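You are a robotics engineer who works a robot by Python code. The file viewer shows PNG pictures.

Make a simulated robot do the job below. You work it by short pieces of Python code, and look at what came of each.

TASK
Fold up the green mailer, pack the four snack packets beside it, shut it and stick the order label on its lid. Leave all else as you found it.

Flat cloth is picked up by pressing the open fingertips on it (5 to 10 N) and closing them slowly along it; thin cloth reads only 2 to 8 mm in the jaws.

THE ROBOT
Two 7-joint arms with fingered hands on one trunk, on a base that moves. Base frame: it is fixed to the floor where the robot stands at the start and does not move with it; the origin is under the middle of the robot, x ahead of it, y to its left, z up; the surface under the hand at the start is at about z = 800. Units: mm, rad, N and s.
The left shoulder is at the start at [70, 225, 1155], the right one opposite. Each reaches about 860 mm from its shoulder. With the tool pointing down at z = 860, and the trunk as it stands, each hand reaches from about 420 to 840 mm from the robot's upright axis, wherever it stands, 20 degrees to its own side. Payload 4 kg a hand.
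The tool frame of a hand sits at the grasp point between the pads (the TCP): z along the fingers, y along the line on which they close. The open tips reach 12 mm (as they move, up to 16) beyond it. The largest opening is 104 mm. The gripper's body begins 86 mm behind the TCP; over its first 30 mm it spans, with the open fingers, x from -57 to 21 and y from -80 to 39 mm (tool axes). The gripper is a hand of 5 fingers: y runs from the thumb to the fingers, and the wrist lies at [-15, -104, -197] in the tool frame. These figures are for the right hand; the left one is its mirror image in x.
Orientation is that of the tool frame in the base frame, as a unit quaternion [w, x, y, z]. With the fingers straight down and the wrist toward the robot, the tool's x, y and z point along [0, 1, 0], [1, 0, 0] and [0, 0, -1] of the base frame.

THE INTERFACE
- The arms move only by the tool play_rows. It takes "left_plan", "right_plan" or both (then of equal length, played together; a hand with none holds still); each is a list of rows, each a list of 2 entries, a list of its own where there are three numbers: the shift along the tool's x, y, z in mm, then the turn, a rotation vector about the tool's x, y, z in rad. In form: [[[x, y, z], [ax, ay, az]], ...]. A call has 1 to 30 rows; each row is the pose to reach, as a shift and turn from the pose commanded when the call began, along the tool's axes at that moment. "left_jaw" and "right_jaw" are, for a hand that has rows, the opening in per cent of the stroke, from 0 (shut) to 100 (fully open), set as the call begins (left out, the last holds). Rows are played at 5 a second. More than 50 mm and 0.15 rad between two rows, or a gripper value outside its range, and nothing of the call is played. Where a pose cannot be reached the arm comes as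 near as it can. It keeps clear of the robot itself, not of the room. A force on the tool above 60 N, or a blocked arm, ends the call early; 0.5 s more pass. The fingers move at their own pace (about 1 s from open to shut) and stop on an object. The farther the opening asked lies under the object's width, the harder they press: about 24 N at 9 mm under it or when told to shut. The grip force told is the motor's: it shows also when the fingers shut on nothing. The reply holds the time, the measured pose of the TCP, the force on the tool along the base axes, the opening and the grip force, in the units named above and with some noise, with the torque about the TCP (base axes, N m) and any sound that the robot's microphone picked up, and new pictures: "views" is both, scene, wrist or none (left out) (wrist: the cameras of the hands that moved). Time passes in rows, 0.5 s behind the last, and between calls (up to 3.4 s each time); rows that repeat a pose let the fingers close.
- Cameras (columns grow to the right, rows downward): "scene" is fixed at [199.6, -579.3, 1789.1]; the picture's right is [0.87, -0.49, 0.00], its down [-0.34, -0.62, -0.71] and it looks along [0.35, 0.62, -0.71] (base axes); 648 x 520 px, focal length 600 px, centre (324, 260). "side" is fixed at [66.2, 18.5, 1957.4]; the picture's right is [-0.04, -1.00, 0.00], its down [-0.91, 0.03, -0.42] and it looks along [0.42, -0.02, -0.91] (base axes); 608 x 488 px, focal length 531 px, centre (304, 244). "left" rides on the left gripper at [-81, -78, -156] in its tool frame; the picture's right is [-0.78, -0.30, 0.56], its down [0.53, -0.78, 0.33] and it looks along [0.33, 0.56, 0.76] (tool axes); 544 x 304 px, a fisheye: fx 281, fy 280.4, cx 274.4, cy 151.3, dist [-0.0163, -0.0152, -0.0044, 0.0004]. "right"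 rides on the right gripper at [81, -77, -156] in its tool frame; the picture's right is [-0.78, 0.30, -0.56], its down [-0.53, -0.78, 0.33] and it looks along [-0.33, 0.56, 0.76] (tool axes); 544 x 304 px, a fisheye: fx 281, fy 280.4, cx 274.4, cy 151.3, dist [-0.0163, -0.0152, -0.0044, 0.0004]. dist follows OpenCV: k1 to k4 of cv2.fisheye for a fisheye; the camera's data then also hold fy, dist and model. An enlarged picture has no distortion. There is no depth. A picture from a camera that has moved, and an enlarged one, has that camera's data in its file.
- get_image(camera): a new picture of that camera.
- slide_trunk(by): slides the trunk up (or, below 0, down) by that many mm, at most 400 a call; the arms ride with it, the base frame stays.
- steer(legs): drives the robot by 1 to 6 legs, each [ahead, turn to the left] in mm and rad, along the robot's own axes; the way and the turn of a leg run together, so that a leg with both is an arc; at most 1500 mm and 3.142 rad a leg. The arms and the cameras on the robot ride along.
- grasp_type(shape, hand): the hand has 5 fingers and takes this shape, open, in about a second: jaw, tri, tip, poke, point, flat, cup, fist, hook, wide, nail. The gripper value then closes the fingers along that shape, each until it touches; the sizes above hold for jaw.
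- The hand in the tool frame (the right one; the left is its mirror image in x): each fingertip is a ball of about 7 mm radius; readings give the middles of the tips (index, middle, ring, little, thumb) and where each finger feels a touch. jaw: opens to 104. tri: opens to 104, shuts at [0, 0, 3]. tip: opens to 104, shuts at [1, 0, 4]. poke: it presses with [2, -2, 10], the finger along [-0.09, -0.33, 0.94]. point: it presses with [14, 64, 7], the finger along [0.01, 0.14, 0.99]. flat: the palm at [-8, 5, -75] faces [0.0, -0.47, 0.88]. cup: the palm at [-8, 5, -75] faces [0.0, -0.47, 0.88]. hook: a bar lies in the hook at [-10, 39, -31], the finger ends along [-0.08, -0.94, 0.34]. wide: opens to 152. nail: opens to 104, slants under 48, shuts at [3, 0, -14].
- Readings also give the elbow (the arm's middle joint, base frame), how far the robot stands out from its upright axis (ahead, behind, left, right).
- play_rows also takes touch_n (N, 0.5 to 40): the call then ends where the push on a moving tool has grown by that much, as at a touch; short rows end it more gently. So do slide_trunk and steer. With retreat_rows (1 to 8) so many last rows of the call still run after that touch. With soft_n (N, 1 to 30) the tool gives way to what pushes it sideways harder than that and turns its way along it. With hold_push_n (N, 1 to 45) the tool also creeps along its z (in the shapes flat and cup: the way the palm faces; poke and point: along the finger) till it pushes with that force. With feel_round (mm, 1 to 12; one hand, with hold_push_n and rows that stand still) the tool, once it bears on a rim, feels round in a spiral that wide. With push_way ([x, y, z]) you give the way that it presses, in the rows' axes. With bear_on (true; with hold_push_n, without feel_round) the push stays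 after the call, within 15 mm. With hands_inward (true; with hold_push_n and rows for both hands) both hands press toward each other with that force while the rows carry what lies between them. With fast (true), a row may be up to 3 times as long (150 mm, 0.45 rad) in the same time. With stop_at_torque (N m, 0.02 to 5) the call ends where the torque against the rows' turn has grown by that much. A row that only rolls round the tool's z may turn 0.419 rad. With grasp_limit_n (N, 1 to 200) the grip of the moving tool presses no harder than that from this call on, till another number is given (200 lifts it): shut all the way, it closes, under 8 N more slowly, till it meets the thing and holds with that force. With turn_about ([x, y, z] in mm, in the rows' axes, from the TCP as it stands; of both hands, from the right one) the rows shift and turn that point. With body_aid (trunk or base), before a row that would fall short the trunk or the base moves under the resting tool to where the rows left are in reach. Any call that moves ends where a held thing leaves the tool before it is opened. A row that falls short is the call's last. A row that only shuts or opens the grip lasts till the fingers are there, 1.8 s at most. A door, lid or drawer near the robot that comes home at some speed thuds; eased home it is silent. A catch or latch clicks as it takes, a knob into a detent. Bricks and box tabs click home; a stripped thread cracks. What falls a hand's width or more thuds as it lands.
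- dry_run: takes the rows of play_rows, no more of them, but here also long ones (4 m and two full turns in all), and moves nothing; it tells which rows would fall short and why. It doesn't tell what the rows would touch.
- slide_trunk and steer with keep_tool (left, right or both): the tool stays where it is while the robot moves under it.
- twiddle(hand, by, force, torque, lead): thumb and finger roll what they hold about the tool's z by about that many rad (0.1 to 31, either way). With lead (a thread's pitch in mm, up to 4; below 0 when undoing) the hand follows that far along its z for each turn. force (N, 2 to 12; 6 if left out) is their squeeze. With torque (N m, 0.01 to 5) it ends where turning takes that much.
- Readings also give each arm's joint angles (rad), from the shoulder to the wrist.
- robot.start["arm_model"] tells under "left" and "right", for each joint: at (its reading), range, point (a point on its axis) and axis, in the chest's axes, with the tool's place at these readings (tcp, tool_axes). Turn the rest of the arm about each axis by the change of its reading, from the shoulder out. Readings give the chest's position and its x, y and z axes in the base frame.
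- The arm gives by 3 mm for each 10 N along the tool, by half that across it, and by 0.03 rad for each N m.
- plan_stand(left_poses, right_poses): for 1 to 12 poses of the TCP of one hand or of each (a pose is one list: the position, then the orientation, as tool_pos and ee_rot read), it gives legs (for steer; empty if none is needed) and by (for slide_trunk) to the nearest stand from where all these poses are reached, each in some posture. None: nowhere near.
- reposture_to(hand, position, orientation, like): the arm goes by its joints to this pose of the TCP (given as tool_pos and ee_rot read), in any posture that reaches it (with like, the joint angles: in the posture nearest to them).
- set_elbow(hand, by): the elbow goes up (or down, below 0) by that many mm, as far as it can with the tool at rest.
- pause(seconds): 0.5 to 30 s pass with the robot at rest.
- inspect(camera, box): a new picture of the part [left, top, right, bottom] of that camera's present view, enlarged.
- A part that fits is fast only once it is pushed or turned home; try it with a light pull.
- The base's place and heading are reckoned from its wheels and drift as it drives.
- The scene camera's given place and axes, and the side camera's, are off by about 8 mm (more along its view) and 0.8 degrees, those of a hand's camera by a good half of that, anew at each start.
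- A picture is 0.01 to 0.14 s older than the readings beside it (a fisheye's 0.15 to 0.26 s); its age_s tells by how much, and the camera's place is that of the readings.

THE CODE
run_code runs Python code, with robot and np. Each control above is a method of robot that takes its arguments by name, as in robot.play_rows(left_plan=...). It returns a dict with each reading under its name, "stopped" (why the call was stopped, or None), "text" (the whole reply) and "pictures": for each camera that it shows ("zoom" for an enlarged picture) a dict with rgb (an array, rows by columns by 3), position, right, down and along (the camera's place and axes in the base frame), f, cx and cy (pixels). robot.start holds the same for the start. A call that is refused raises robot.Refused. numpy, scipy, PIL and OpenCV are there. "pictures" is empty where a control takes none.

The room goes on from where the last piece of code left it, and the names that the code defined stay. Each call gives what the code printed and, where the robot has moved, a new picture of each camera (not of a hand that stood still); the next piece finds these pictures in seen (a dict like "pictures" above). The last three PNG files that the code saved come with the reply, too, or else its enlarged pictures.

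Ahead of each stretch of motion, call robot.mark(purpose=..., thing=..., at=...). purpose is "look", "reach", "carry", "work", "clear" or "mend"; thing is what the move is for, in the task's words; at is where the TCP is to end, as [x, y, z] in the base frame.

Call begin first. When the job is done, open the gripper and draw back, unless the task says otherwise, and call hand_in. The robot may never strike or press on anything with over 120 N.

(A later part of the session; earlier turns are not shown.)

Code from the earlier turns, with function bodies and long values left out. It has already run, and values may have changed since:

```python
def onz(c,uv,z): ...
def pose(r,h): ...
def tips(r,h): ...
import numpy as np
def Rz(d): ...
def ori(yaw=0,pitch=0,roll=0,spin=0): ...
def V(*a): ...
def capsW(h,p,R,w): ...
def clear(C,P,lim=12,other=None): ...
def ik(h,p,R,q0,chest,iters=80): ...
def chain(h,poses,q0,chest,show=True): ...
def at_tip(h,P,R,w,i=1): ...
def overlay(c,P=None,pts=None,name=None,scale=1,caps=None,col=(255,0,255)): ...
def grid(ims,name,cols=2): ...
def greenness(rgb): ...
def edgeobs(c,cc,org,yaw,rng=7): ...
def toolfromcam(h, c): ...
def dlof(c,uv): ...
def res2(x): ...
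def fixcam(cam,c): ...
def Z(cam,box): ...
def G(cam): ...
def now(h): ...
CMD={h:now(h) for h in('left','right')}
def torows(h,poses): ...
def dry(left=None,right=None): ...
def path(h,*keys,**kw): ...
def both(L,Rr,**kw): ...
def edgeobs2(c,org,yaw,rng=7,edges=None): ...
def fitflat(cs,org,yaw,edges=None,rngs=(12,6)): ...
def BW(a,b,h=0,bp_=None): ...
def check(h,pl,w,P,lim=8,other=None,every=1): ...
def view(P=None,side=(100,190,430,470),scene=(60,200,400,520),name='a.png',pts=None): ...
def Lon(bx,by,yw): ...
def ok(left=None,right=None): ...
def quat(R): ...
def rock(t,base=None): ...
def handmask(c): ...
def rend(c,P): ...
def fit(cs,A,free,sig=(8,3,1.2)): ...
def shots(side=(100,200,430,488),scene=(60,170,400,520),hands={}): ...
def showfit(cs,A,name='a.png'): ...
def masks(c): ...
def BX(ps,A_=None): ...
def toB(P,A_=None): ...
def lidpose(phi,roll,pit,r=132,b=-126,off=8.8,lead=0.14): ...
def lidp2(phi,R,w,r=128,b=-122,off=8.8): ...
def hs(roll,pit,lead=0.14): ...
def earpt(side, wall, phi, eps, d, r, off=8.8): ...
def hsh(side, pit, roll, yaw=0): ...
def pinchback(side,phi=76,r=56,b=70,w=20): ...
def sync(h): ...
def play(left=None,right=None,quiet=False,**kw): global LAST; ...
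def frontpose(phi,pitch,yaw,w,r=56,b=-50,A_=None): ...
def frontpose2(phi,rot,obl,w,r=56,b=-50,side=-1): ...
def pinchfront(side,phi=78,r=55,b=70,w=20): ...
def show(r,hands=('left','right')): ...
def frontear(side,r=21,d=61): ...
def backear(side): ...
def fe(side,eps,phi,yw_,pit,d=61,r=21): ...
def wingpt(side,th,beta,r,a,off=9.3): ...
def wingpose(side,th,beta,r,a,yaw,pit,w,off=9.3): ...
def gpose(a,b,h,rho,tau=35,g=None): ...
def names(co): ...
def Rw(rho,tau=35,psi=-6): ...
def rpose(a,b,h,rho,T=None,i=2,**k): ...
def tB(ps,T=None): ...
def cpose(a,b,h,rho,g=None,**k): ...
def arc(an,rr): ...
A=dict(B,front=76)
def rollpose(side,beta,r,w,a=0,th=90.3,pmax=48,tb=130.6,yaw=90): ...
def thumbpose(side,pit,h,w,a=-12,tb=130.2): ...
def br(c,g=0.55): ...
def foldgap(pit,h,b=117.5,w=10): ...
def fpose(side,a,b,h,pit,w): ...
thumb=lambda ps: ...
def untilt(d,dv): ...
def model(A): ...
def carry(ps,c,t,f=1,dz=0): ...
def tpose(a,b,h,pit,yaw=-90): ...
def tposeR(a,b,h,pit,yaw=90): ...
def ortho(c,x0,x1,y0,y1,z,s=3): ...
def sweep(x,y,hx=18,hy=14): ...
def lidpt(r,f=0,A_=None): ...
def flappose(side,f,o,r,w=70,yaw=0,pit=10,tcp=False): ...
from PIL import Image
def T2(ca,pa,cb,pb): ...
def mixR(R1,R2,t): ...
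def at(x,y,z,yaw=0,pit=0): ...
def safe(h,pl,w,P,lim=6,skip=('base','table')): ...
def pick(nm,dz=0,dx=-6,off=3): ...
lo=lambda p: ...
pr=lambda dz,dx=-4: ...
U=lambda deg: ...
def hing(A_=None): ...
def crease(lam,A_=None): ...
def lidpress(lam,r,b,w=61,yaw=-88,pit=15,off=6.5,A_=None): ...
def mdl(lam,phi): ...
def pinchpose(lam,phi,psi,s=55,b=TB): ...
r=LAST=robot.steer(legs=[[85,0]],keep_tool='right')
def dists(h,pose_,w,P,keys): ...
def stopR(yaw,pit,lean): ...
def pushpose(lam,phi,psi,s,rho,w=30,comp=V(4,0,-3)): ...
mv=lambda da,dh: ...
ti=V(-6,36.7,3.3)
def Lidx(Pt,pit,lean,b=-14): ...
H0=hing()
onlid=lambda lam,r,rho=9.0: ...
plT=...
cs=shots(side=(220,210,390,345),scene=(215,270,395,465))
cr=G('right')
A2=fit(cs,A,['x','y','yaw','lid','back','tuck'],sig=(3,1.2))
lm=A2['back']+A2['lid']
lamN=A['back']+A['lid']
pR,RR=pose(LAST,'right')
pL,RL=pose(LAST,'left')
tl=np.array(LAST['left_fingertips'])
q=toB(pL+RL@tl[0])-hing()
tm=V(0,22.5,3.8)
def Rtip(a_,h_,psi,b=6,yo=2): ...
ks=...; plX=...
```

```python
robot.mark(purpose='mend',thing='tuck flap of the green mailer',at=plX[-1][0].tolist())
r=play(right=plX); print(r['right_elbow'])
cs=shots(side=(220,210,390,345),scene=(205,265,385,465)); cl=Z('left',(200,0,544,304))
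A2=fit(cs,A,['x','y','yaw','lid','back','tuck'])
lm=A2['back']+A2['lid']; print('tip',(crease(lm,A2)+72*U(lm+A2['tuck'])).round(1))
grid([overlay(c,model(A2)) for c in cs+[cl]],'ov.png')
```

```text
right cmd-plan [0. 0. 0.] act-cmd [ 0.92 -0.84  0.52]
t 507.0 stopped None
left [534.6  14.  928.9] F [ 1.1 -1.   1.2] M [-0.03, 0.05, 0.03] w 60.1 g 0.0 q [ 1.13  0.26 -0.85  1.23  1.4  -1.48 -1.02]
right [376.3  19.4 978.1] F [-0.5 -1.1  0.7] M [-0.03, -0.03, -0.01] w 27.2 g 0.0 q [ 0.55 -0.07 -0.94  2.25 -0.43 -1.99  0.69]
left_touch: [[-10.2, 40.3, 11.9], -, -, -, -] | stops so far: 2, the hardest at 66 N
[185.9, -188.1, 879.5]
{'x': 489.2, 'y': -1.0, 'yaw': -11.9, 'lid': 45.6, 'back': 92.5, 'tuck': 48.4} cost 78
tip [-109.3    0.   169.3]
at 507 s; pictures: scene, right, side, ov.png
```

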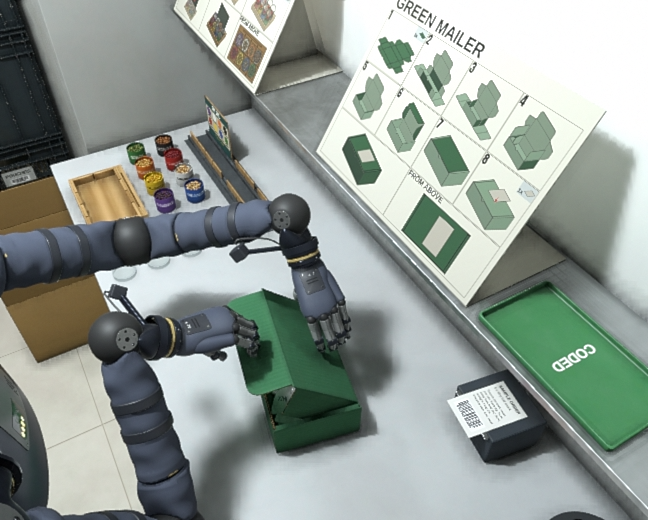

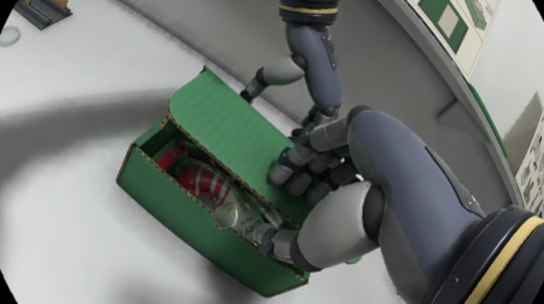

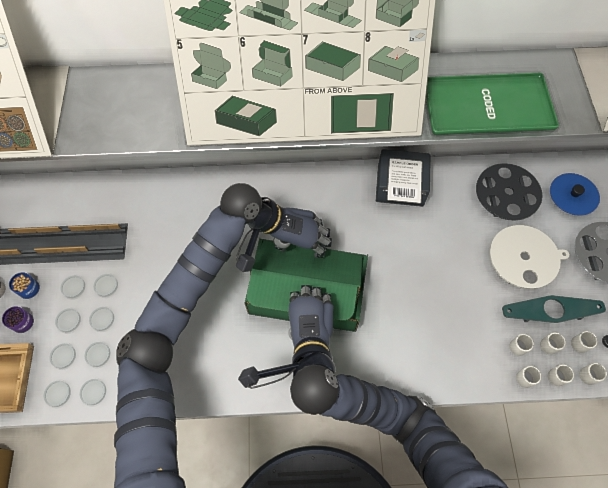

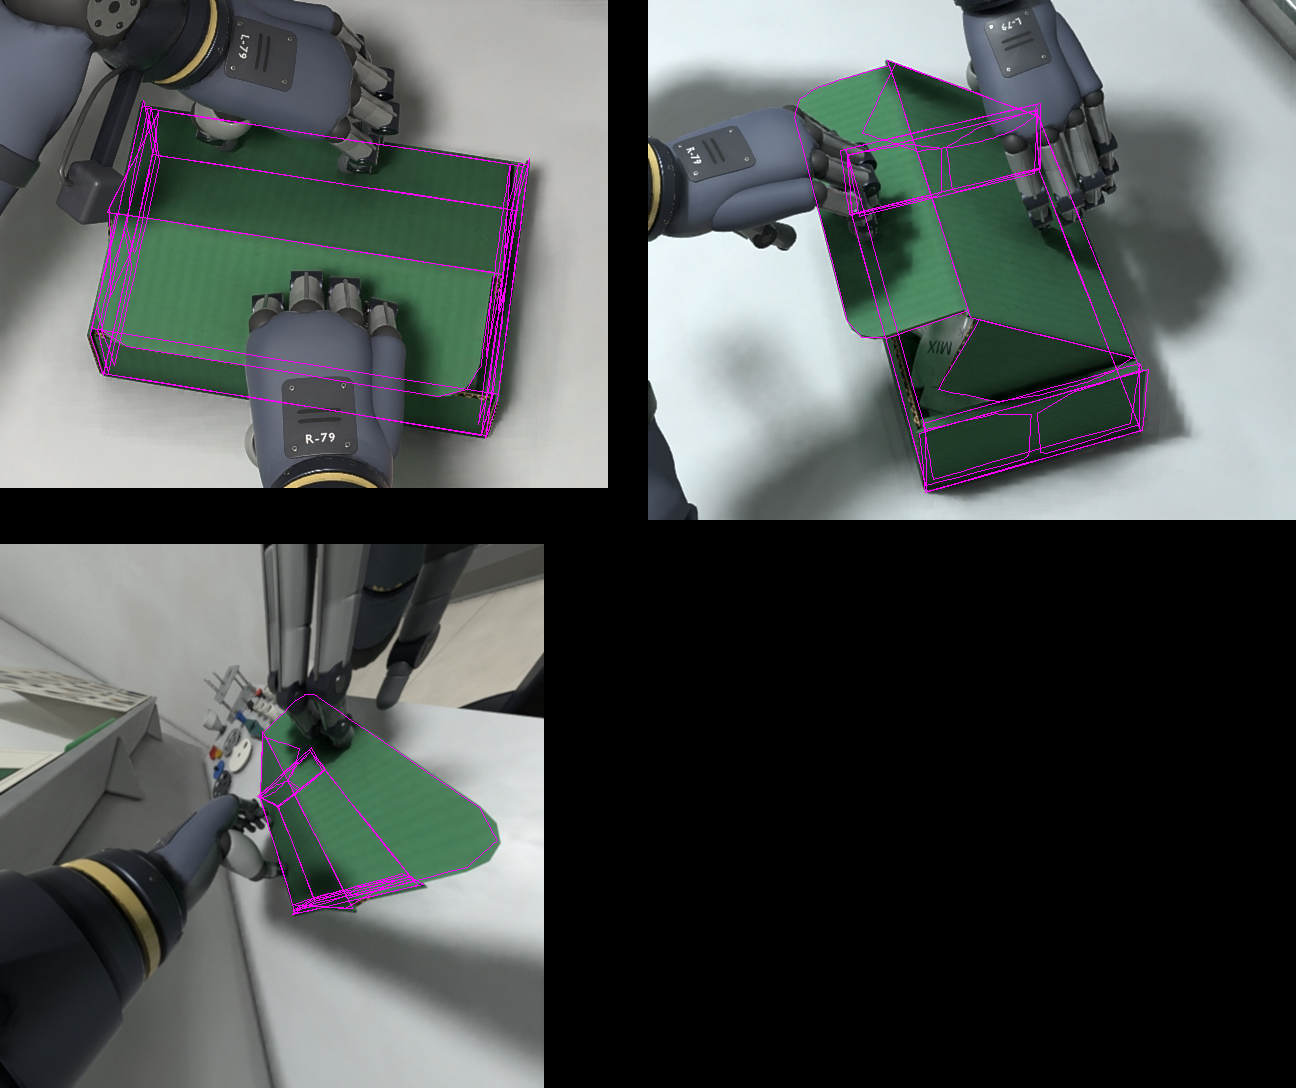

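```python
A.update(A2); lamN=A['back']+A['lid']
pL,RL=pose(LAST,'left'); q=toB(pL+RL@V(*LAST['left_fingertips'][0]))-hing(); rL,nL=q@U(lamN),q@U(lamN-90); print('L r,n',rL,nL)
LC0=CMD['left']; LQ0=rL*U(lamN)+nL*U(lamN-90)
def Larc(lam,dr=0,dn=0):
    d=(rL+dr)*U(lam)+(nL+dn)*U(lam-90)-LQ0
    return (LC0[0]+Rz(A['yaw'])@d,LC0[1])
def Rpush(lam,phi,psi,s,yo,rho=9.2,b=4):
    f=min(1,(phi-48)/50)
    x=crease(lam)+s*U(lam+phi)+rho*U(lam+phi-90)+f*V(2.5,0,-1.5)
    return Rtip(x[0],x[2],psi,b=b,yo=yo)
Cc=[(138,56,23,53,9),(138,70,28,52,7),(139,84,34,50.5,5),(141,95,40,49,3),(144.5,101.5,45,47.5,2),(147.5,105,48,46.5,1.5)]
plR=[Rpush(*x) for x in Cc]; plL=[Larc(x[0],0,-min(1.5,(x[0]-138)*0.2)) for x in Cc]
print(toB(CMD['right'][0]+CMD['right'][1]@tm).round(0),[toB(p+R@tm).round(0).tolist() for p,R in plR])
good=all(not [x for x in clear(capsW('right',*p,30),{k:v for k,v in mdl(x[0],x[1]).items() if k!='tuck'},8,capsW('left',*l,60))] for x,p,l in zip(Cc,plR,plL)); print(good)
if ok(left=plL,right=plR) and good:
    robot.mark(purpose='work',thing='lid and tuck flap of the green mailer',at=plR[-1][0].tolist())
    r=play(left=plL,right=plR); print(r['right_elbow'])
    cs=shots(side=(220,220,390,355),scene=(205,265,385,465)); cr=G('right')
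    A2=dict(A); A2.update(lid=55,tuck=104)
    A2=fit(cs,A2,['x','y','yaw','lid','back','tuck','front'])
    lm=A2['back']+A2['lid']; print('tip',(crease(lm,A2)+72*U(lm+A2['tuck'])).round(1))
    grid([overlay(c,model(A2)) for c in cs+[cr]]+[Image.fromarray(cs[1]['rgb'])],'ov.png')
```

```text
L r,n 56.445767395726136 10.067052387397817
[-94.   2. 180.] [[-91.0, 4.0, 173.0], [-87.0, 4.0, 161.0], [-81.0, 4.0, 147.0], [-75.0, 4.0, 135.0], [-73.0, 4.0, 123.0], [-73.0, 4.0, 115.0]]
True
6 rows: in reach
left cmd-plan [0. 0. 0.] act-cmd [ 1.69 -0.89  0.53]
right cmd-plan [0. 0. 0.] act-cmd [-2.72  1.92  0.08]
t 509.0 stopped None
left [528.   15.9 923.9] F [ 1.  -0.5  1.1] M [-0.07, -0.02, 0.08] w 60.0 g 0.1 q [ 1.11  0.27 -0.85  1.27  1.4  -1.47 -1.  ]
right [398.4  23.1 902.5] F [-2.7  1.4  1.7] M [0.0, -0.05, 0.0] w 28.2 g 0.1 q [ 0.46  0.12 -1.33  1.98 -1.02 -1.7   1.21]
left_touch: [[-9.4, 39.7, 11.6], -, -, -, -] | right_touch: [[4.6, 21.4, 11.7], [-13.8, 21.0, 10.8], -, -, -] | stops so far: 2, the hardest at 66 N
[151.6, -249.7, 864.1]
{'x': 495.8, 'y': -2.0, 'yaw': -12.8, 'lid': 58.8, 'back': 92.5, 'tuck': 95.7, 'front': 92.4} cost 18
tip [-85.7   0.   83.2]
at 509 s; pictures: scene, right, left, side, ov.png
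```

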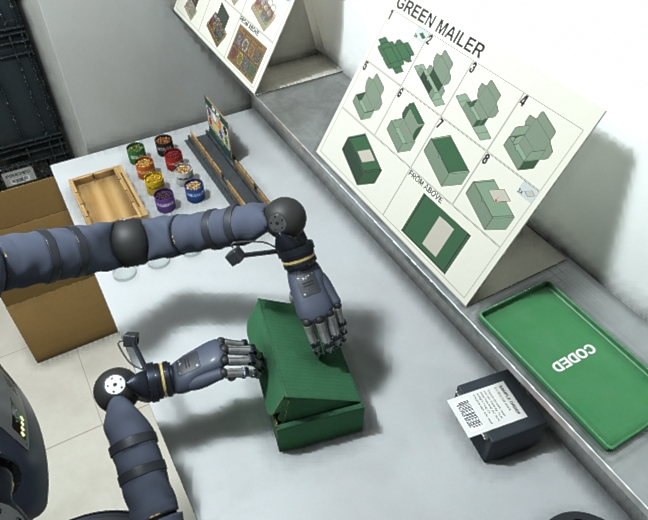

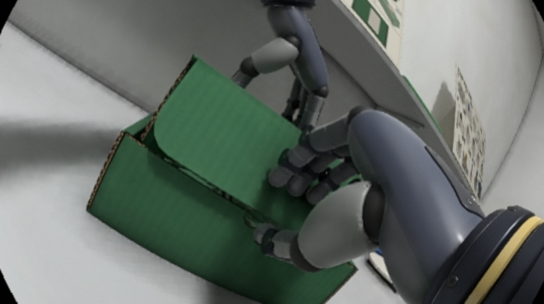

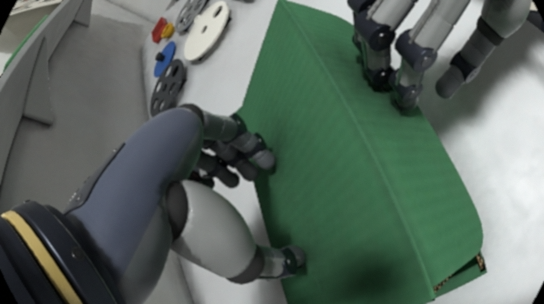

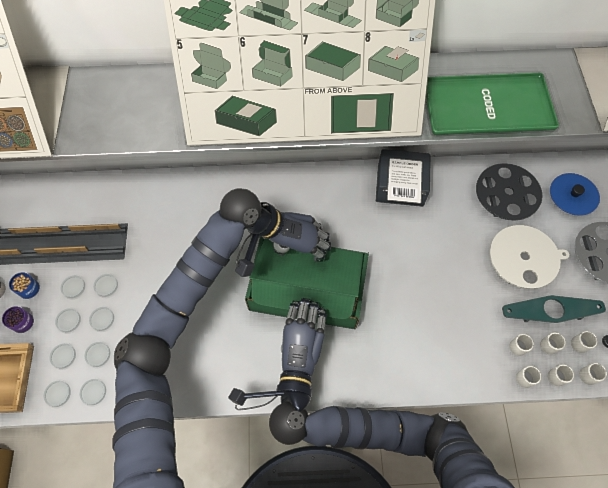

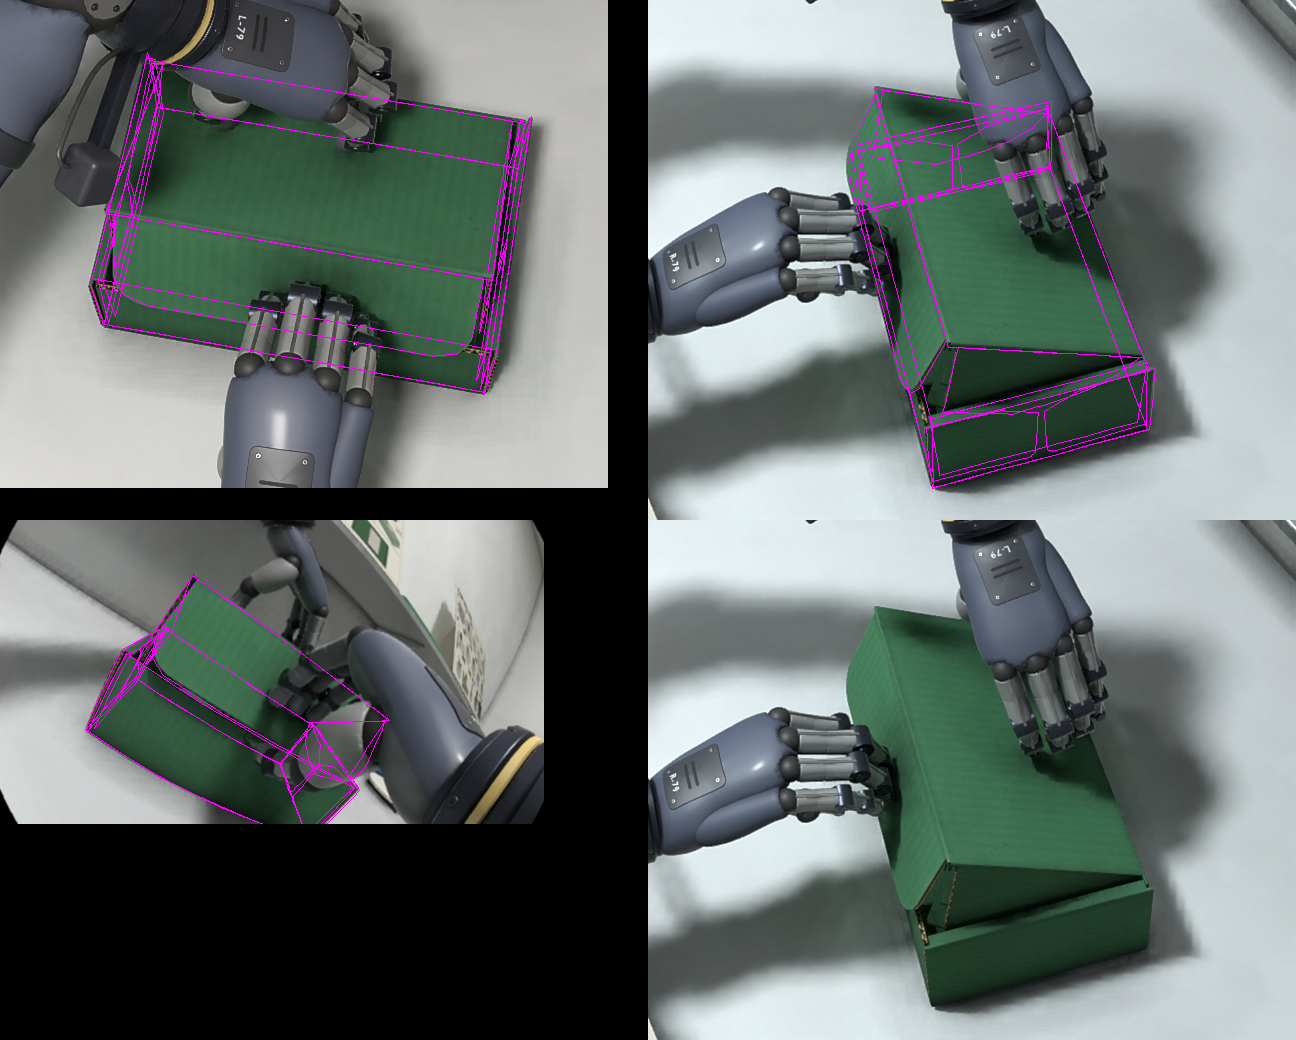

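```python
import inspect as _i
A.update(A2)
cs=shots(side=(220,220,390,355),scene=(205,265,385,465))
cl=G('left');cr=G('right')
P=model(A)
grid([overlay(cs[0],P),overlay(cs[1],P)],'a.png')
grid([overlay(cl,P,scale=1.5),overlay(cr,P,scale=1.5)],'b.png')
grid([Image.fromarray(cs[0]['rgb']),Image.fromarray(cs[1]['rgb'])],'c.png')
for k in ['lid','tuck','front','dustL','dustR']:
    print(k,toB(P[k]).round(1).tolist())
print(P.keys())
print(CMD)
print(LAST['text'])
```

```text
lid [[73.1, -110.0, 78.4], [-57.6, -110.0, 150.0], [-57.6, 110.0, 150.0], [73.1, 110.0, 78.4]]
tuck [[-57.6, -105.0, 150.0], [-77.9, -105.0, 102.1], [-83.4, -99.0, 89.2], [-85.7, -85.0, 83.7], [-85.7, 85.0, 83.7], [-83.4, 99.0, 89.2], [-77.9, 105.0, 102.1], [-57.6, 105.0, 150.0]]
front [[-76.5, -118.0, 0.0], [-73.3, -118.0, 77.4], [-73.3, 118.0, 77.4], [-76.5, 118.0, 0.0]]
dustL [[70.4, 110.0, 79.9], [58.3, 110.0, 66.0], [39.6, 110.0, 56.8], [12.5, 110.0, 51.1], [-17.9, 110.0, 49.6], [-64.4, 110.0, 75.0], [-51.5, 110.0, 146.6]]
dustR [[70.4, -110.0, 79.9], [58.3, -110.0, 66.0], [39.6, -110.0, 56.8], [12.5, -110.0, 51.1], [-17.9, -110.0, 49.6], [-64.4, -110.0, 75.0], [-51.5, -110.0, 146.6]]
dict_keys(['base', 'front', 'back', 'lid', 'tuck', 'efL', 'ebL', 'dustL', 'outL', 'stripL', 'inL', 'efR', 'ebR', 'dustR', 'outR', 'stripR', 'inR'])
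{'left': (array([526.31,  16.79, 923.37]), array([[ 0.98, -0.15,  0.14],
       [-0.15, -0.99, -0.  ],
       [ 0.14, -0.02, -0.99]])), 'right': (array([401.12,  21.18, 902.42]), array([[ 0.18,  0.66,  0.73],
       [ 0.98, -0.12, -0.13],
       [ 0.  ,  0.74, -0.67]]))}
clock: 509.0
left_tool_pos: [528.0, 15.9, 923.9]
left_ee_rot: [-0.003, 0.994, -0.077, 0.071]
left_contact_force: [1.0, -0.5, 1.1]
left_moment: [-0.07, -0.02, 0.08]
left_width: 60.0
left_gripper_force: 0.1
left_shape: jaw
left_fingertips: [[-5.7, 38.1, 3.2], [11.2, 37.3, 4.5], [27.0, 37.5, 0.2], [43.2, 39.9, -12.2], [1.5, -37.2, 3.0]]
left_touch: [[-9.4, 39.7, 11.6], -, -, -, -]
left_joint angles: [1.112, 0.274, -0.853, 1.269, 1.395, -1.468, -1.002]
left_elbow: [296.8, 300.4, 1026.7]
right_tool_pos: [398.4, 23.1, 902.5]
right_ee_rot: [0.313, 0.701, 0.585, 0.262]
right_contact_force: [-2.7, 1.4, 1.7]
right_moment: [0.0, -0.05, 0.0]
right_width: 28.2
right_gripper_force: 0.1
right_shape: jaw
right_fingertips: [[5.5, 20.1, 4.4], [-11.4, 22.1, 3.7], [-27.8, 22.1, -0.2], [-43.1, 26.1, -12.2], [-0.2, -22.7, 2.8]]
right_touch: [[4.6, 21.4, 11.7], [-13.8, 21.0, 10.8], -, -, -]
right_joint angles: [0.459, 0.12, -1.328, 1.983, -1.019, -1.703, 1.213]
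right_elbow: [151.6, -249.7, 864.1]
left joints allow a turn about the tool's z of: [1.396, -2.443]
right joints allow a turn about the tool's z of: [0.524, -4.712]
trunk travel left (down, up): [-651.0, 289.0]
robot x, y, heading: [-65.8, -4.9, -0.0]
stands out: [651.0, 270.0, 381.0, 314.0]
chest position: [-66.7, -3.1, 1157.2]
chest axes: [[1.0, 0.0009, 0.0002], [-0.0009, 1.0, -0.0002], [-0.0002, 0.0002, 1.0]]
stops so far: 2, the hardest at 66 N
at 509 s; pictures: a.png, b.png, c.png
```

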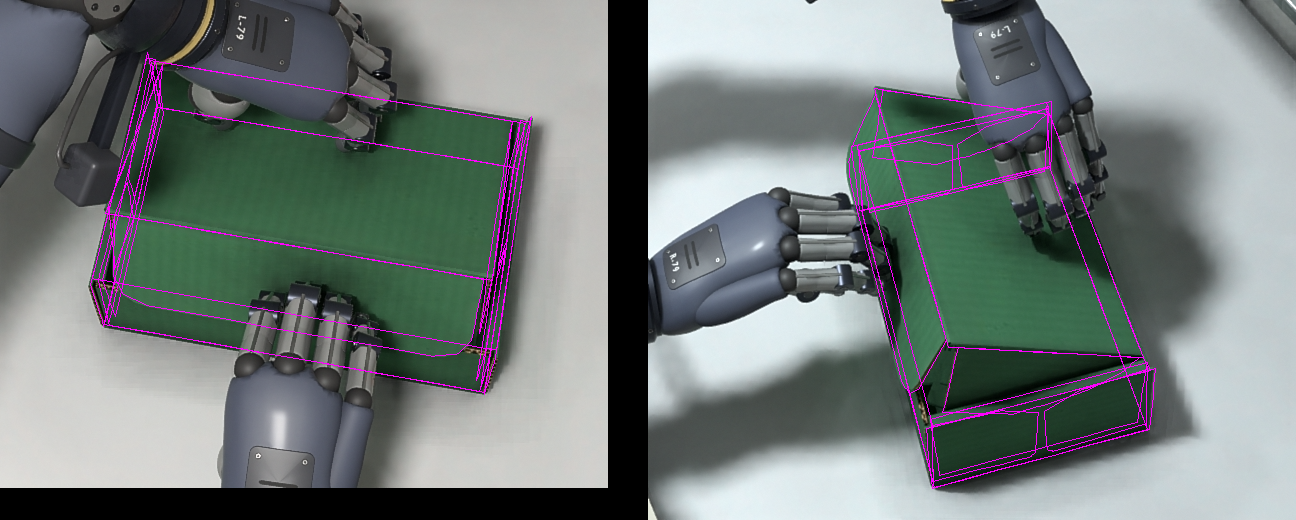

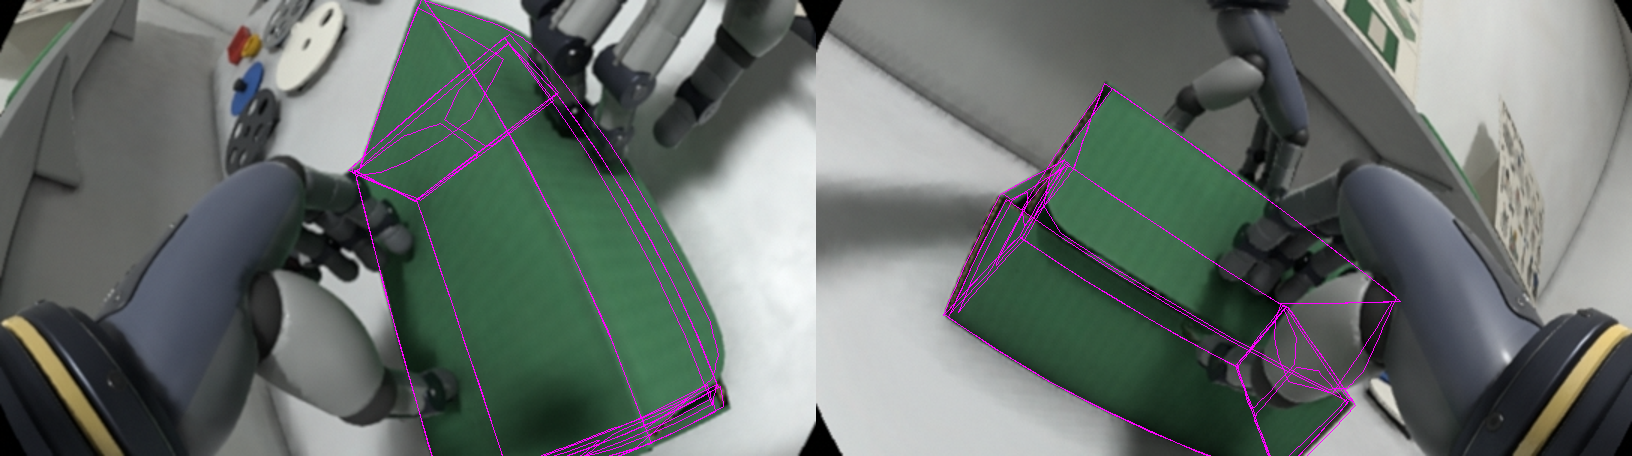

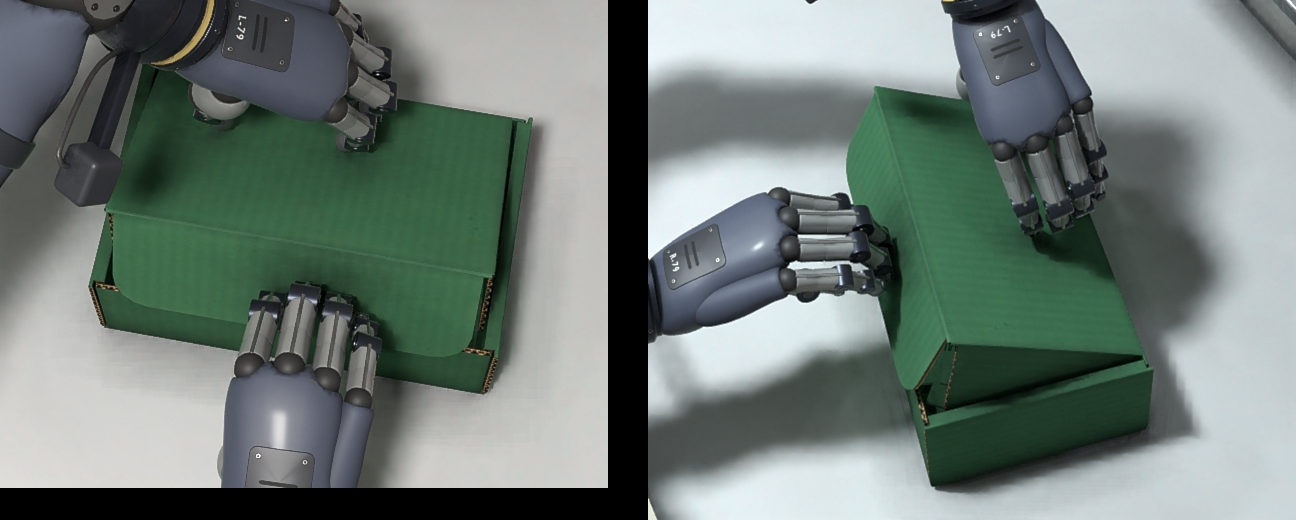

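```python
print(tm,ti)
tl=toB(tips(LAST,'left'));tr=toB(tips(LAST,'right'))
print(tl.round(1));print(tr.round(1))
lam=A['back']+A['lid'];phi=A['tuck']
for t in tl: print('L r,n',((t-hing())*V(1,0,1))@U(lam),((t-hing())*V(1,0,1))@U(lam-90))
for t in tr: print('R s,n',((t-crease(lam))*V(1,0,1))@U(lam+phi),((t-crease(lam))*V(1,0,1))@U(lam+phi-90))
for l,p in [(151.3,95.7),(150,103),(149.5,109),(149.5,110.5),(152,108.5),(155,106),(158,103.5),(161,101.5)]:
    tip=crease(l)+72*U(l+p);c=crease(l)+45*U(l+p)+9.2*U(l+p-90)
    print(l,p,'tip',tip.round(1),'finger s45',c.round(1),'crease',crease(l).round(1))
```

```text
[ 0.  22.5  3.8] [-6.  36.7  3.3]
[[ 24.9 -13.7 117.6]
 [ 41.7 -11.8 118.7]
 [ 56.7 -11.  125.2]
 [ 71.2 -12.6 139.7]
 [ 26.7  61.9 120.1]]
[[ -84.1    9.1  112.9]
 [ -82.6   -7.7  114.8]
 [ -84.8  -24.3  117.4]
 [ -90.4  -39.8  128.3]
 [-113.6    2.1   82. ]]
L r,n 61.335827268769194 11.64443669630221
L r,n 47.11310841221996 20.68897986555522
L r,n 37.045307321440404 33.58308299687488
L r,n 31.344266316196634 53.24951248080521
L r,n 60.93301898467978 14.698283293851329
R s,n 44.05987059235551 10.133532662374964
R s,n 41.668336571186316 9.45945220327654
R s,n 40.14317468526313 12.476845598978585
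R s,n 32.2333483383785 21.91059931703853
R s,n 83.94839552007275 25.208242604370152
151.3 95.7 tip [-85.7   0.   83.2] finger s45 [-83.6   0.  111.7] crease [-57.6   0.  149.5]
150 103 tip [-77.    0.   83.6] finger s45 [-77.9   0.  112.1] crease [-55.9   0.  152.4]
149.5 109 tip [-69.6   0.   83. ] finger s45 [-73.3   0.  111.3] crease [-55.3   0.  153.5]
149.5 110.5 tip [-67.8   0.   82.6] finger s45 [-72.2   0.  110.8] crease [-55.3   0.  153.5]
152 108.5 tip [-70.3   0.   76.9] finger s45 [-75.   0. 105.] crease [-58.5   0.  147.9]
155 106 tip [-73.2   0.   69.8] finger s45 [-78.1   0.   97.9] crease [-61.9   0.  140.9]
158 103.5 tip [-75.7   0.   62.5] finger s45 [-80.8   0.   90.6] crease [-65.    0.  133.7]
161 101.5 tip [-77.2   0.   55.1] finger s45 [-82.8   0.   83. ] crease [-67.8   0.  126.4]
at 509 s; pictures: none, as the robot has not moved
```

```python
Rb=Rz(A['yaw'])
pR,RR=CMD['right'];pL,RL=CMD['left']
dR=Rb@V(11.3,0,1.2);dL=Rb@(1.6*U(lam-90))
plR=[(pR+dR*t,RR) for t in (0.2,0.5,0.8,1)]
plL=[(pL+dL*t,RL) for t in (0.6,1,1,1)]
if ok(plL,plR):
    robot.mark(purpose='work',thing='tuck flap of the green mailer',at=[float(x) for x in plR[-1][0]])
    r=play(plL,plR)
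    cs=shots(side=(220,220,390,355),scene=(205,265,385,465));cr=G('right');cl=G('left')
    a0=dict(A);a0.update(tuck=108,lid=57.5)
    A2=fit(cs+[cr],a0,['x','y','yaw','lid','tuck'])
    P=model(A2);print(toB(P['tuck'],A2).round(1)[3:5])
    grid([overlay(cs[0],P),overlay(cs[1],P)],'a.png')
    grid([Image.fromarray(cs[0]['rgb']),Image.fromarray(cs[1]['rgb'])],'c.png')
```

```text
4 rows: in reach
left cmd-plan [0. 0. 0.] act-cmd [ 1.74 -0.72  1.83]
right cmd-plan [0. 0. 0.] act-cmd [-1.44  1.72  1.88]
t 510.2 stopped None
left [528.8  15.9 926.6] F [ 2.7 -0.4  3. ] M [-0.1, 0.01, 0.09] w 60.9 g 0.0 q [ 1.11  0.28 -0.85  1.27  1.4  -1.47 -1.  ]
right [410.7  20.4 905.5] F [-4.6  1.5  1.2] M [-0.01, -0.02, 0.02] w 27.4 g 0.1 q [ 0.48  0.13 -1.32  1.97 -0.99 -1.69  1.22]
left_touch: [[-9.8, 40.6, 11.3], -, -, -, -] | right_touch: [[1.4, 22.3, 11.5], [-13.8, 25.2, 9.0], -, -, -] | stops so far: 2, the hardest at 66 N
{'x': 497.4, 'y': -2.1, 'yaw': -13.3, 'lid': 57.4, 'tuck': 108.0} cost 122
[[-70.9 -85.   82.7]
 [-70.9  85.   82.7]]
at 510 s; pictures: scene, right, side, a.png, c.png
```

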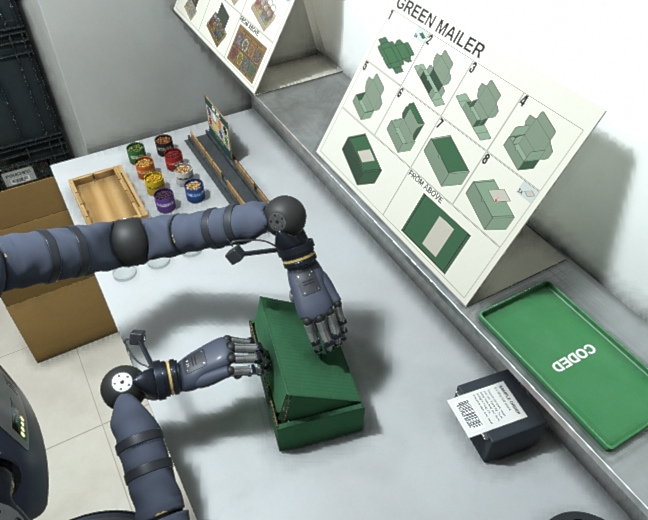

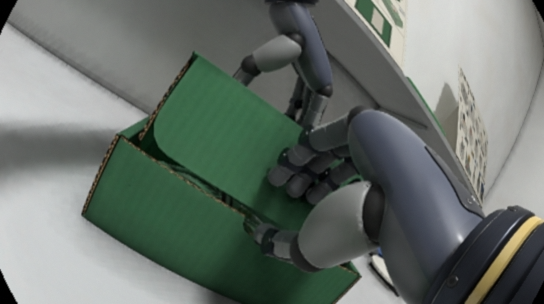

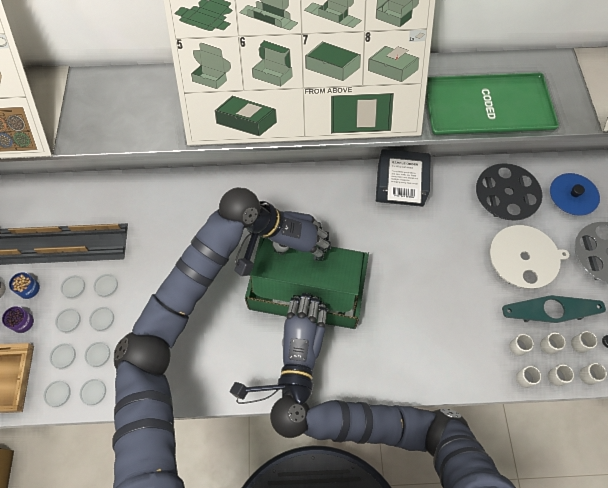

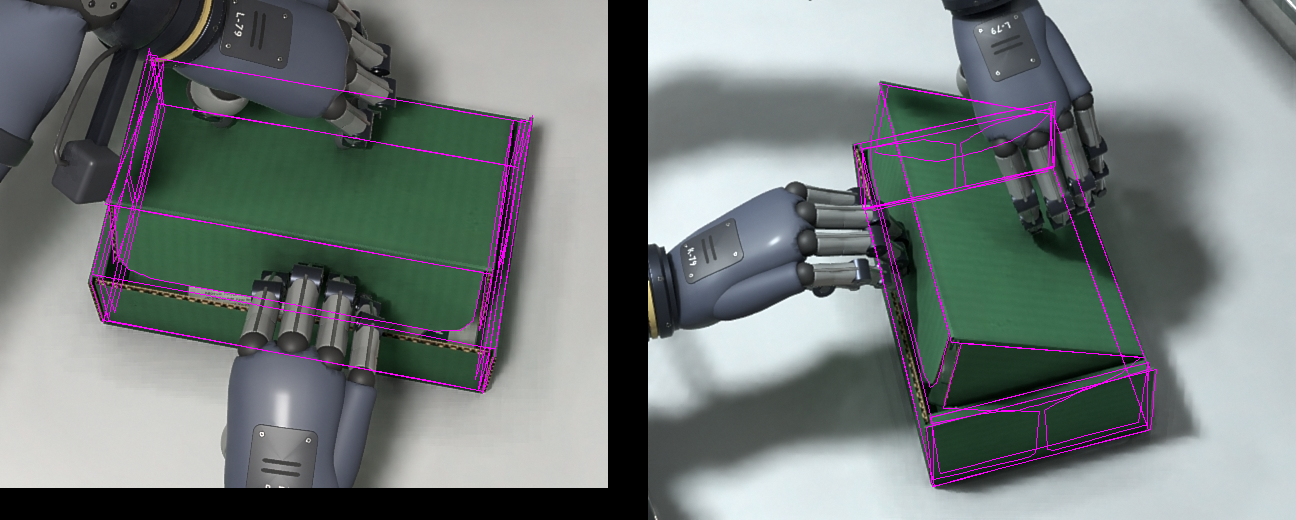

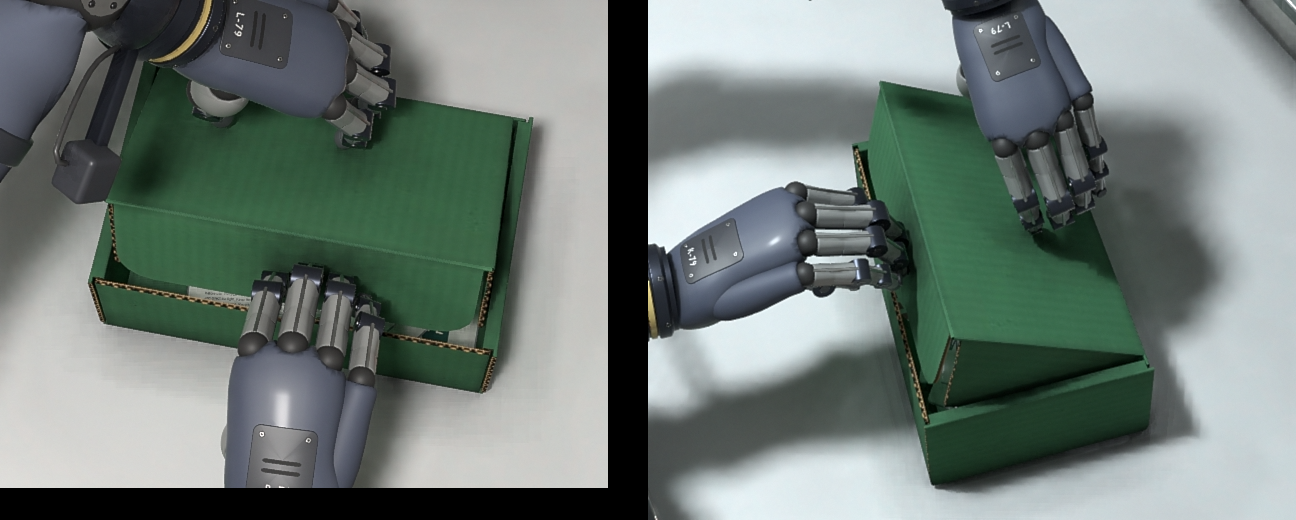

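```python
A3=fit(cs+[cr,cl],A2,['x','y','yaw','lid','tuck','front'],sig=(3,1.2))
P=model(A3);print(toB(P['tuck'],A3).round(1)[3:5],toB(P['front'],A3).round(1)[1:3])
c1=Z('scene',(240,370,310,440));c2=Z('side',(320,285,375,335));c3=Z('side',(235,265,290,315));c4=Z('right',(90,90,230,220))
sub={k:P[k] for k in('tuck','front')}
grid([overlay(c1,sub),overlay(c2,sub)],'a.png')
grid([overlay(c3,sub),overlay(c4,sub)],'b.png')
```

```text
{'x': 497.4, 'y': -2.1, 'yaw': -13.3, 'lid': 57.5, 'tuck': 108.0, 'front': 93.1} cost 122
[[-70.9 -85.   82.6]
 [-70.9  85.   82.6]] [[ -72.3 -118.    77.4]
 [ -72.3  118.    77.4]]
at 510 s; pictures: a.png, b.png
```

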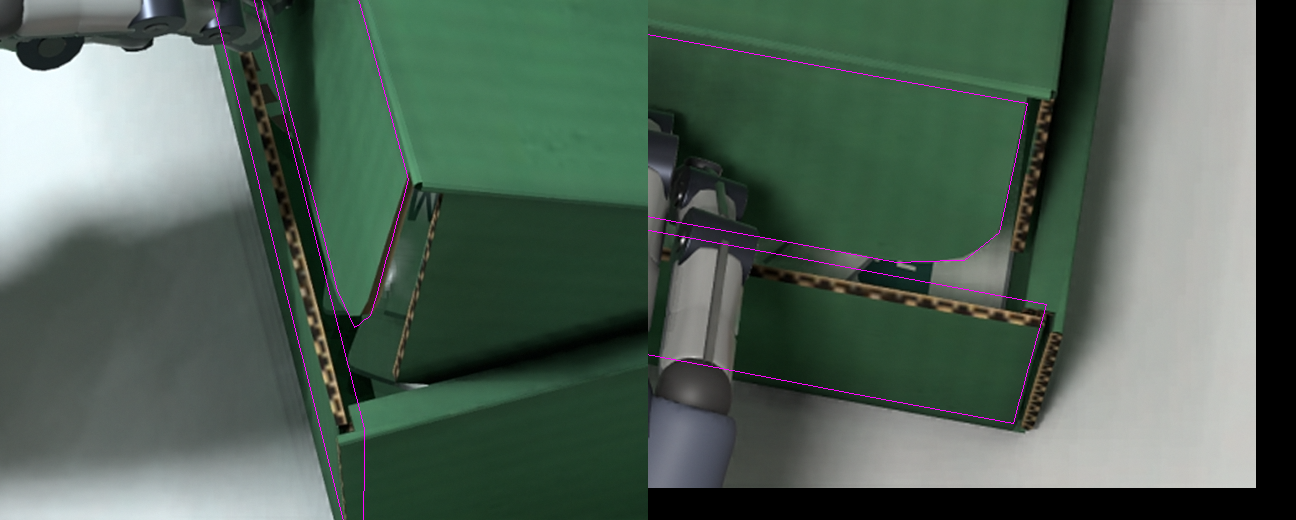

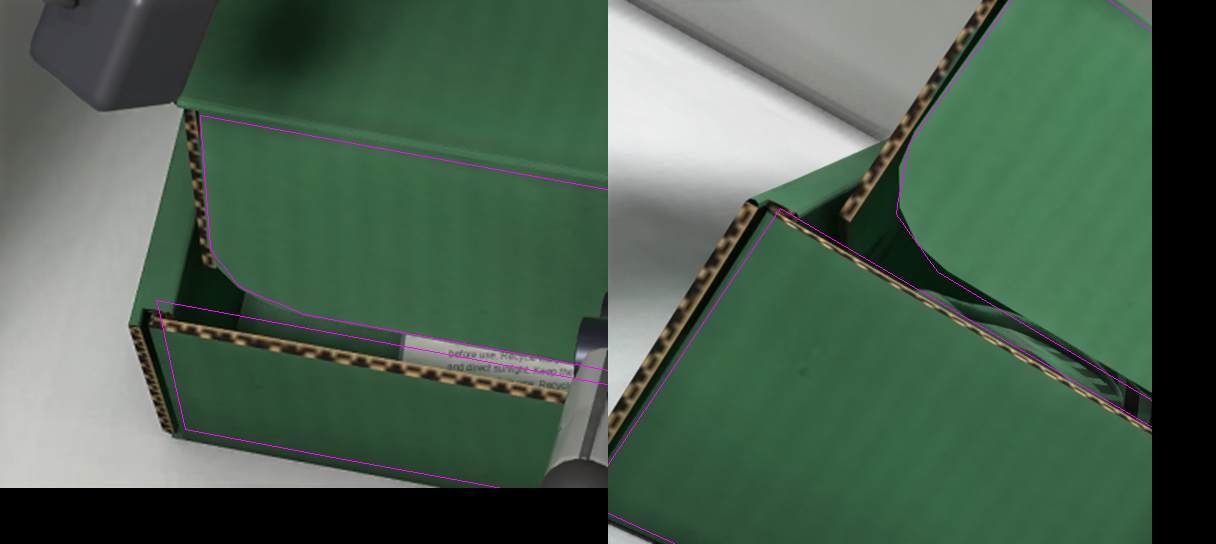

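```python
def edge2(obs,A_):
    # each obs: (cam,px); the edge runs along b; returns (a,h)
    M=[];y=[]
    for c,px in obs:
        o=toB(c['position'],A_);d=toB(onz(c,px,860),A_)-o
        n=V(d[2],-d[0]);n/=np.linalg.norm(n);M.append(n);y.append(n@V(o[0],o[2]))
    s=np.linalg.lstsq(np.array(M),np.array(y),rcond=None)[0];return s.round(1),(np.array(M)@s-y).round(1)
print('wall top',edge2([(c2,(252,295)),(c1,(298,270)),(c3,(350,358)),(c4,(900-608,281))],A3))
print('tuck tip',edge2([(c2,(220,258)),(c1,(310,252)),(c3,(350,324)),(c4,(1000-608,310))],A3))
for c,px in [(c2,(252,295)),(c1,(298,270)),(c3,(350,358)),(c4,(900-608,281))]: print(toB(onz(c,px,801.7+78),A3).round(1))
```

```text
wall top (array([-77.7,  79.3]), array([ 0.7, -0.6, -0.1, -0.2]))
tuck tip (array([-72.8,  83.8]), array([ 1.2, -2.1,  1.1, -0.6]))
[-76.5 -86.9  78. ]
[-78.1 -74.6  78. ]
[-77.3  73.6  78. ]
[-74.9  90.3  78. ]
at 510 s; pictures: none, as the robot has not moved
```

```python
A.update(A3);A['front']=89.4
Rb=Rz(A['yaw']);lam=A['back']+A['lid'];phi=A['tuck']
tl=toB(tips(LAST,'left'));tr=toB(tips(LAST,'right'))
q=(tl[0]-hing())*V(1,0,1);rL=q@U(lam);nL=q@U(lam-90);LQ0=q.copy();LC0=CMD['left']
sR=((tr[1]-crease(lam))*V(1,0,1))@U(lam+phi);print(rL,nL,sR)
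fR=lambda l,p,s:crease(l)+s*U(l+p)+9.2*U(l+p-90)
pR,RR=CMD['right'];f0=fR(lam,phi,sR)
seq=[(151,108.3),(152.5,108.0),(154.2,107.2),(156,106.0),(157,105.2)]
plR=[(pR+Rb@(fR(l,p,sR)-f0),RR) for l,p in seq]
plL=[Larc(l) for l,p in seq]
for (l,p),x in zip(seq,plR): print(l,p,(crease(l)+72*U(l+p)).round(1),fR(l,p,sR).round(1),x[0].round(1))
Pn=[{k:v for k,v in mdl(l,p).items() if k not in('tuck','base')} for l,p in seq]
check('right',plR,30,Pn,lim=6)
check('left',plL,60,[{k:v for k,v in mdl(l,p).items() if k not in('lid','base')} for l,p in seq],lim=6)
ok(plL,plR)
```

```text
63.34823587342599 11.402371839536137 37.75753255031564
151 108.3 [-70.6   0.   79.4] [-73.3   0.  114.8] [411.6  18.8 900.9]
152.5 108.0 [-70.9   0.   75.7] [-74.4   0.  111. ] [410.6  19.  897.1]
154.2 107.2 [-71.8   0.   71.6] [-75.8   0.  106.8] [409.2  19.4 892.9]
156 106.0 [-73.    0.   67.2] [-77.4   0.  102.4] [407.6  19.7 888.5]
157 105.2 [-73.8   0.   64.8] [-78.3   0.  100. ] [406.8  19.9 886.1]
5 rows: in reach
at 510 s; pictures: scene, side
```

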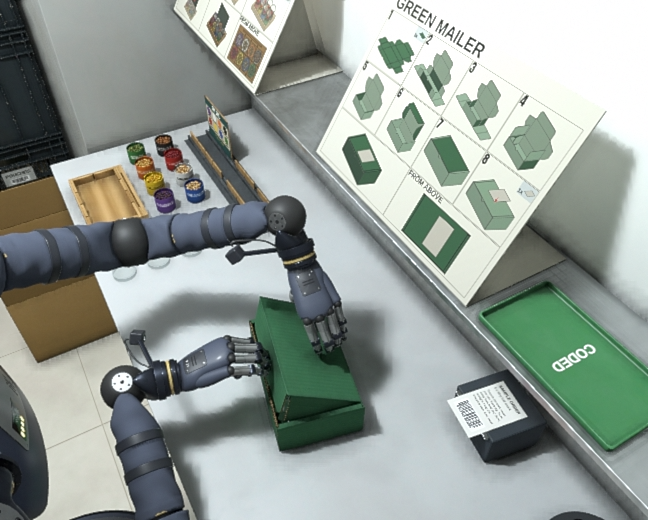

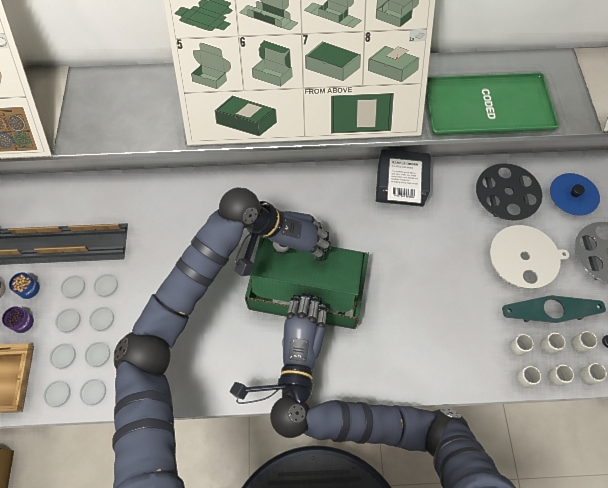

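```python
plR=[(pR+Rb@((fR(l,p,sR)-f0)*V(1,1,0.92)),RR) for l,p in seq]
robot.mark(purpose='work',thing='lid of the green mailer',at=[float(x) for x in plL[-1][0]])
r=play(plL,plR)
cs=shots(side=(220,220,390,355),scene=(205,265,385,465));cr=G('right');cl=G('left')
a0=dict(A);a0.update(tuck=105,lid=64.5)
A2=fit(cs+[cr],a0,['x','y','yaw','lid','tuck'])
P=model(A2);print(toB(P['tuck'],A2).round(1)[3:5])
grid([overlay(cs[0],P),overlay(cs[1],P)],'a.png')
grid([Image.fromarray(cs[0]['rgb']),Image.fromarray(cs[1]['rgb'])],'c.png')
```

```text
left cmd-plan [0. 0. 0.] act-cmd [ 1.74 -1.51  2.66]
right cmd-plan [0. 0. 0.] act-cmd [-0.85  0.25  0.58]
t 511.8 stopped None
left [524.2  16.2 921.1] F [ 3.6 -1.2  3.4] M [-0.17, -0.01, 0.16] w 59.7 g 0.0 q [ 1.1   0.29 -0.85  1.29  1.39 -1.46 -0.99]
right [405.9  20.2 888.1] F [-4.   0.1 -0.3] M [-0.02, -0.11, -0.03] w 28.7 g 0.0 q [ 0.46  0.14 -1.33  1.94 -1.01 -1.68  1.26]
left_touch: [[-10.6, 38.1, 12.3], -, -, -, -] | right_touch: [[1.0, 23.7, 12.2], [-12.2, 39.9, 0.0], -, -, -] | stops so far: 2, the hardest at 66 N
{'x': 497.4, 'y': -2.0, 'yaw': -13.3, 'lid': 64.2, 'tuck': 106.6} cost 46
[[-72.1 -85.   66. ]
 [-72.1  85.   66. ]]
at 512 s; pictures: scene, right, left, side, a.png, c.png
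```

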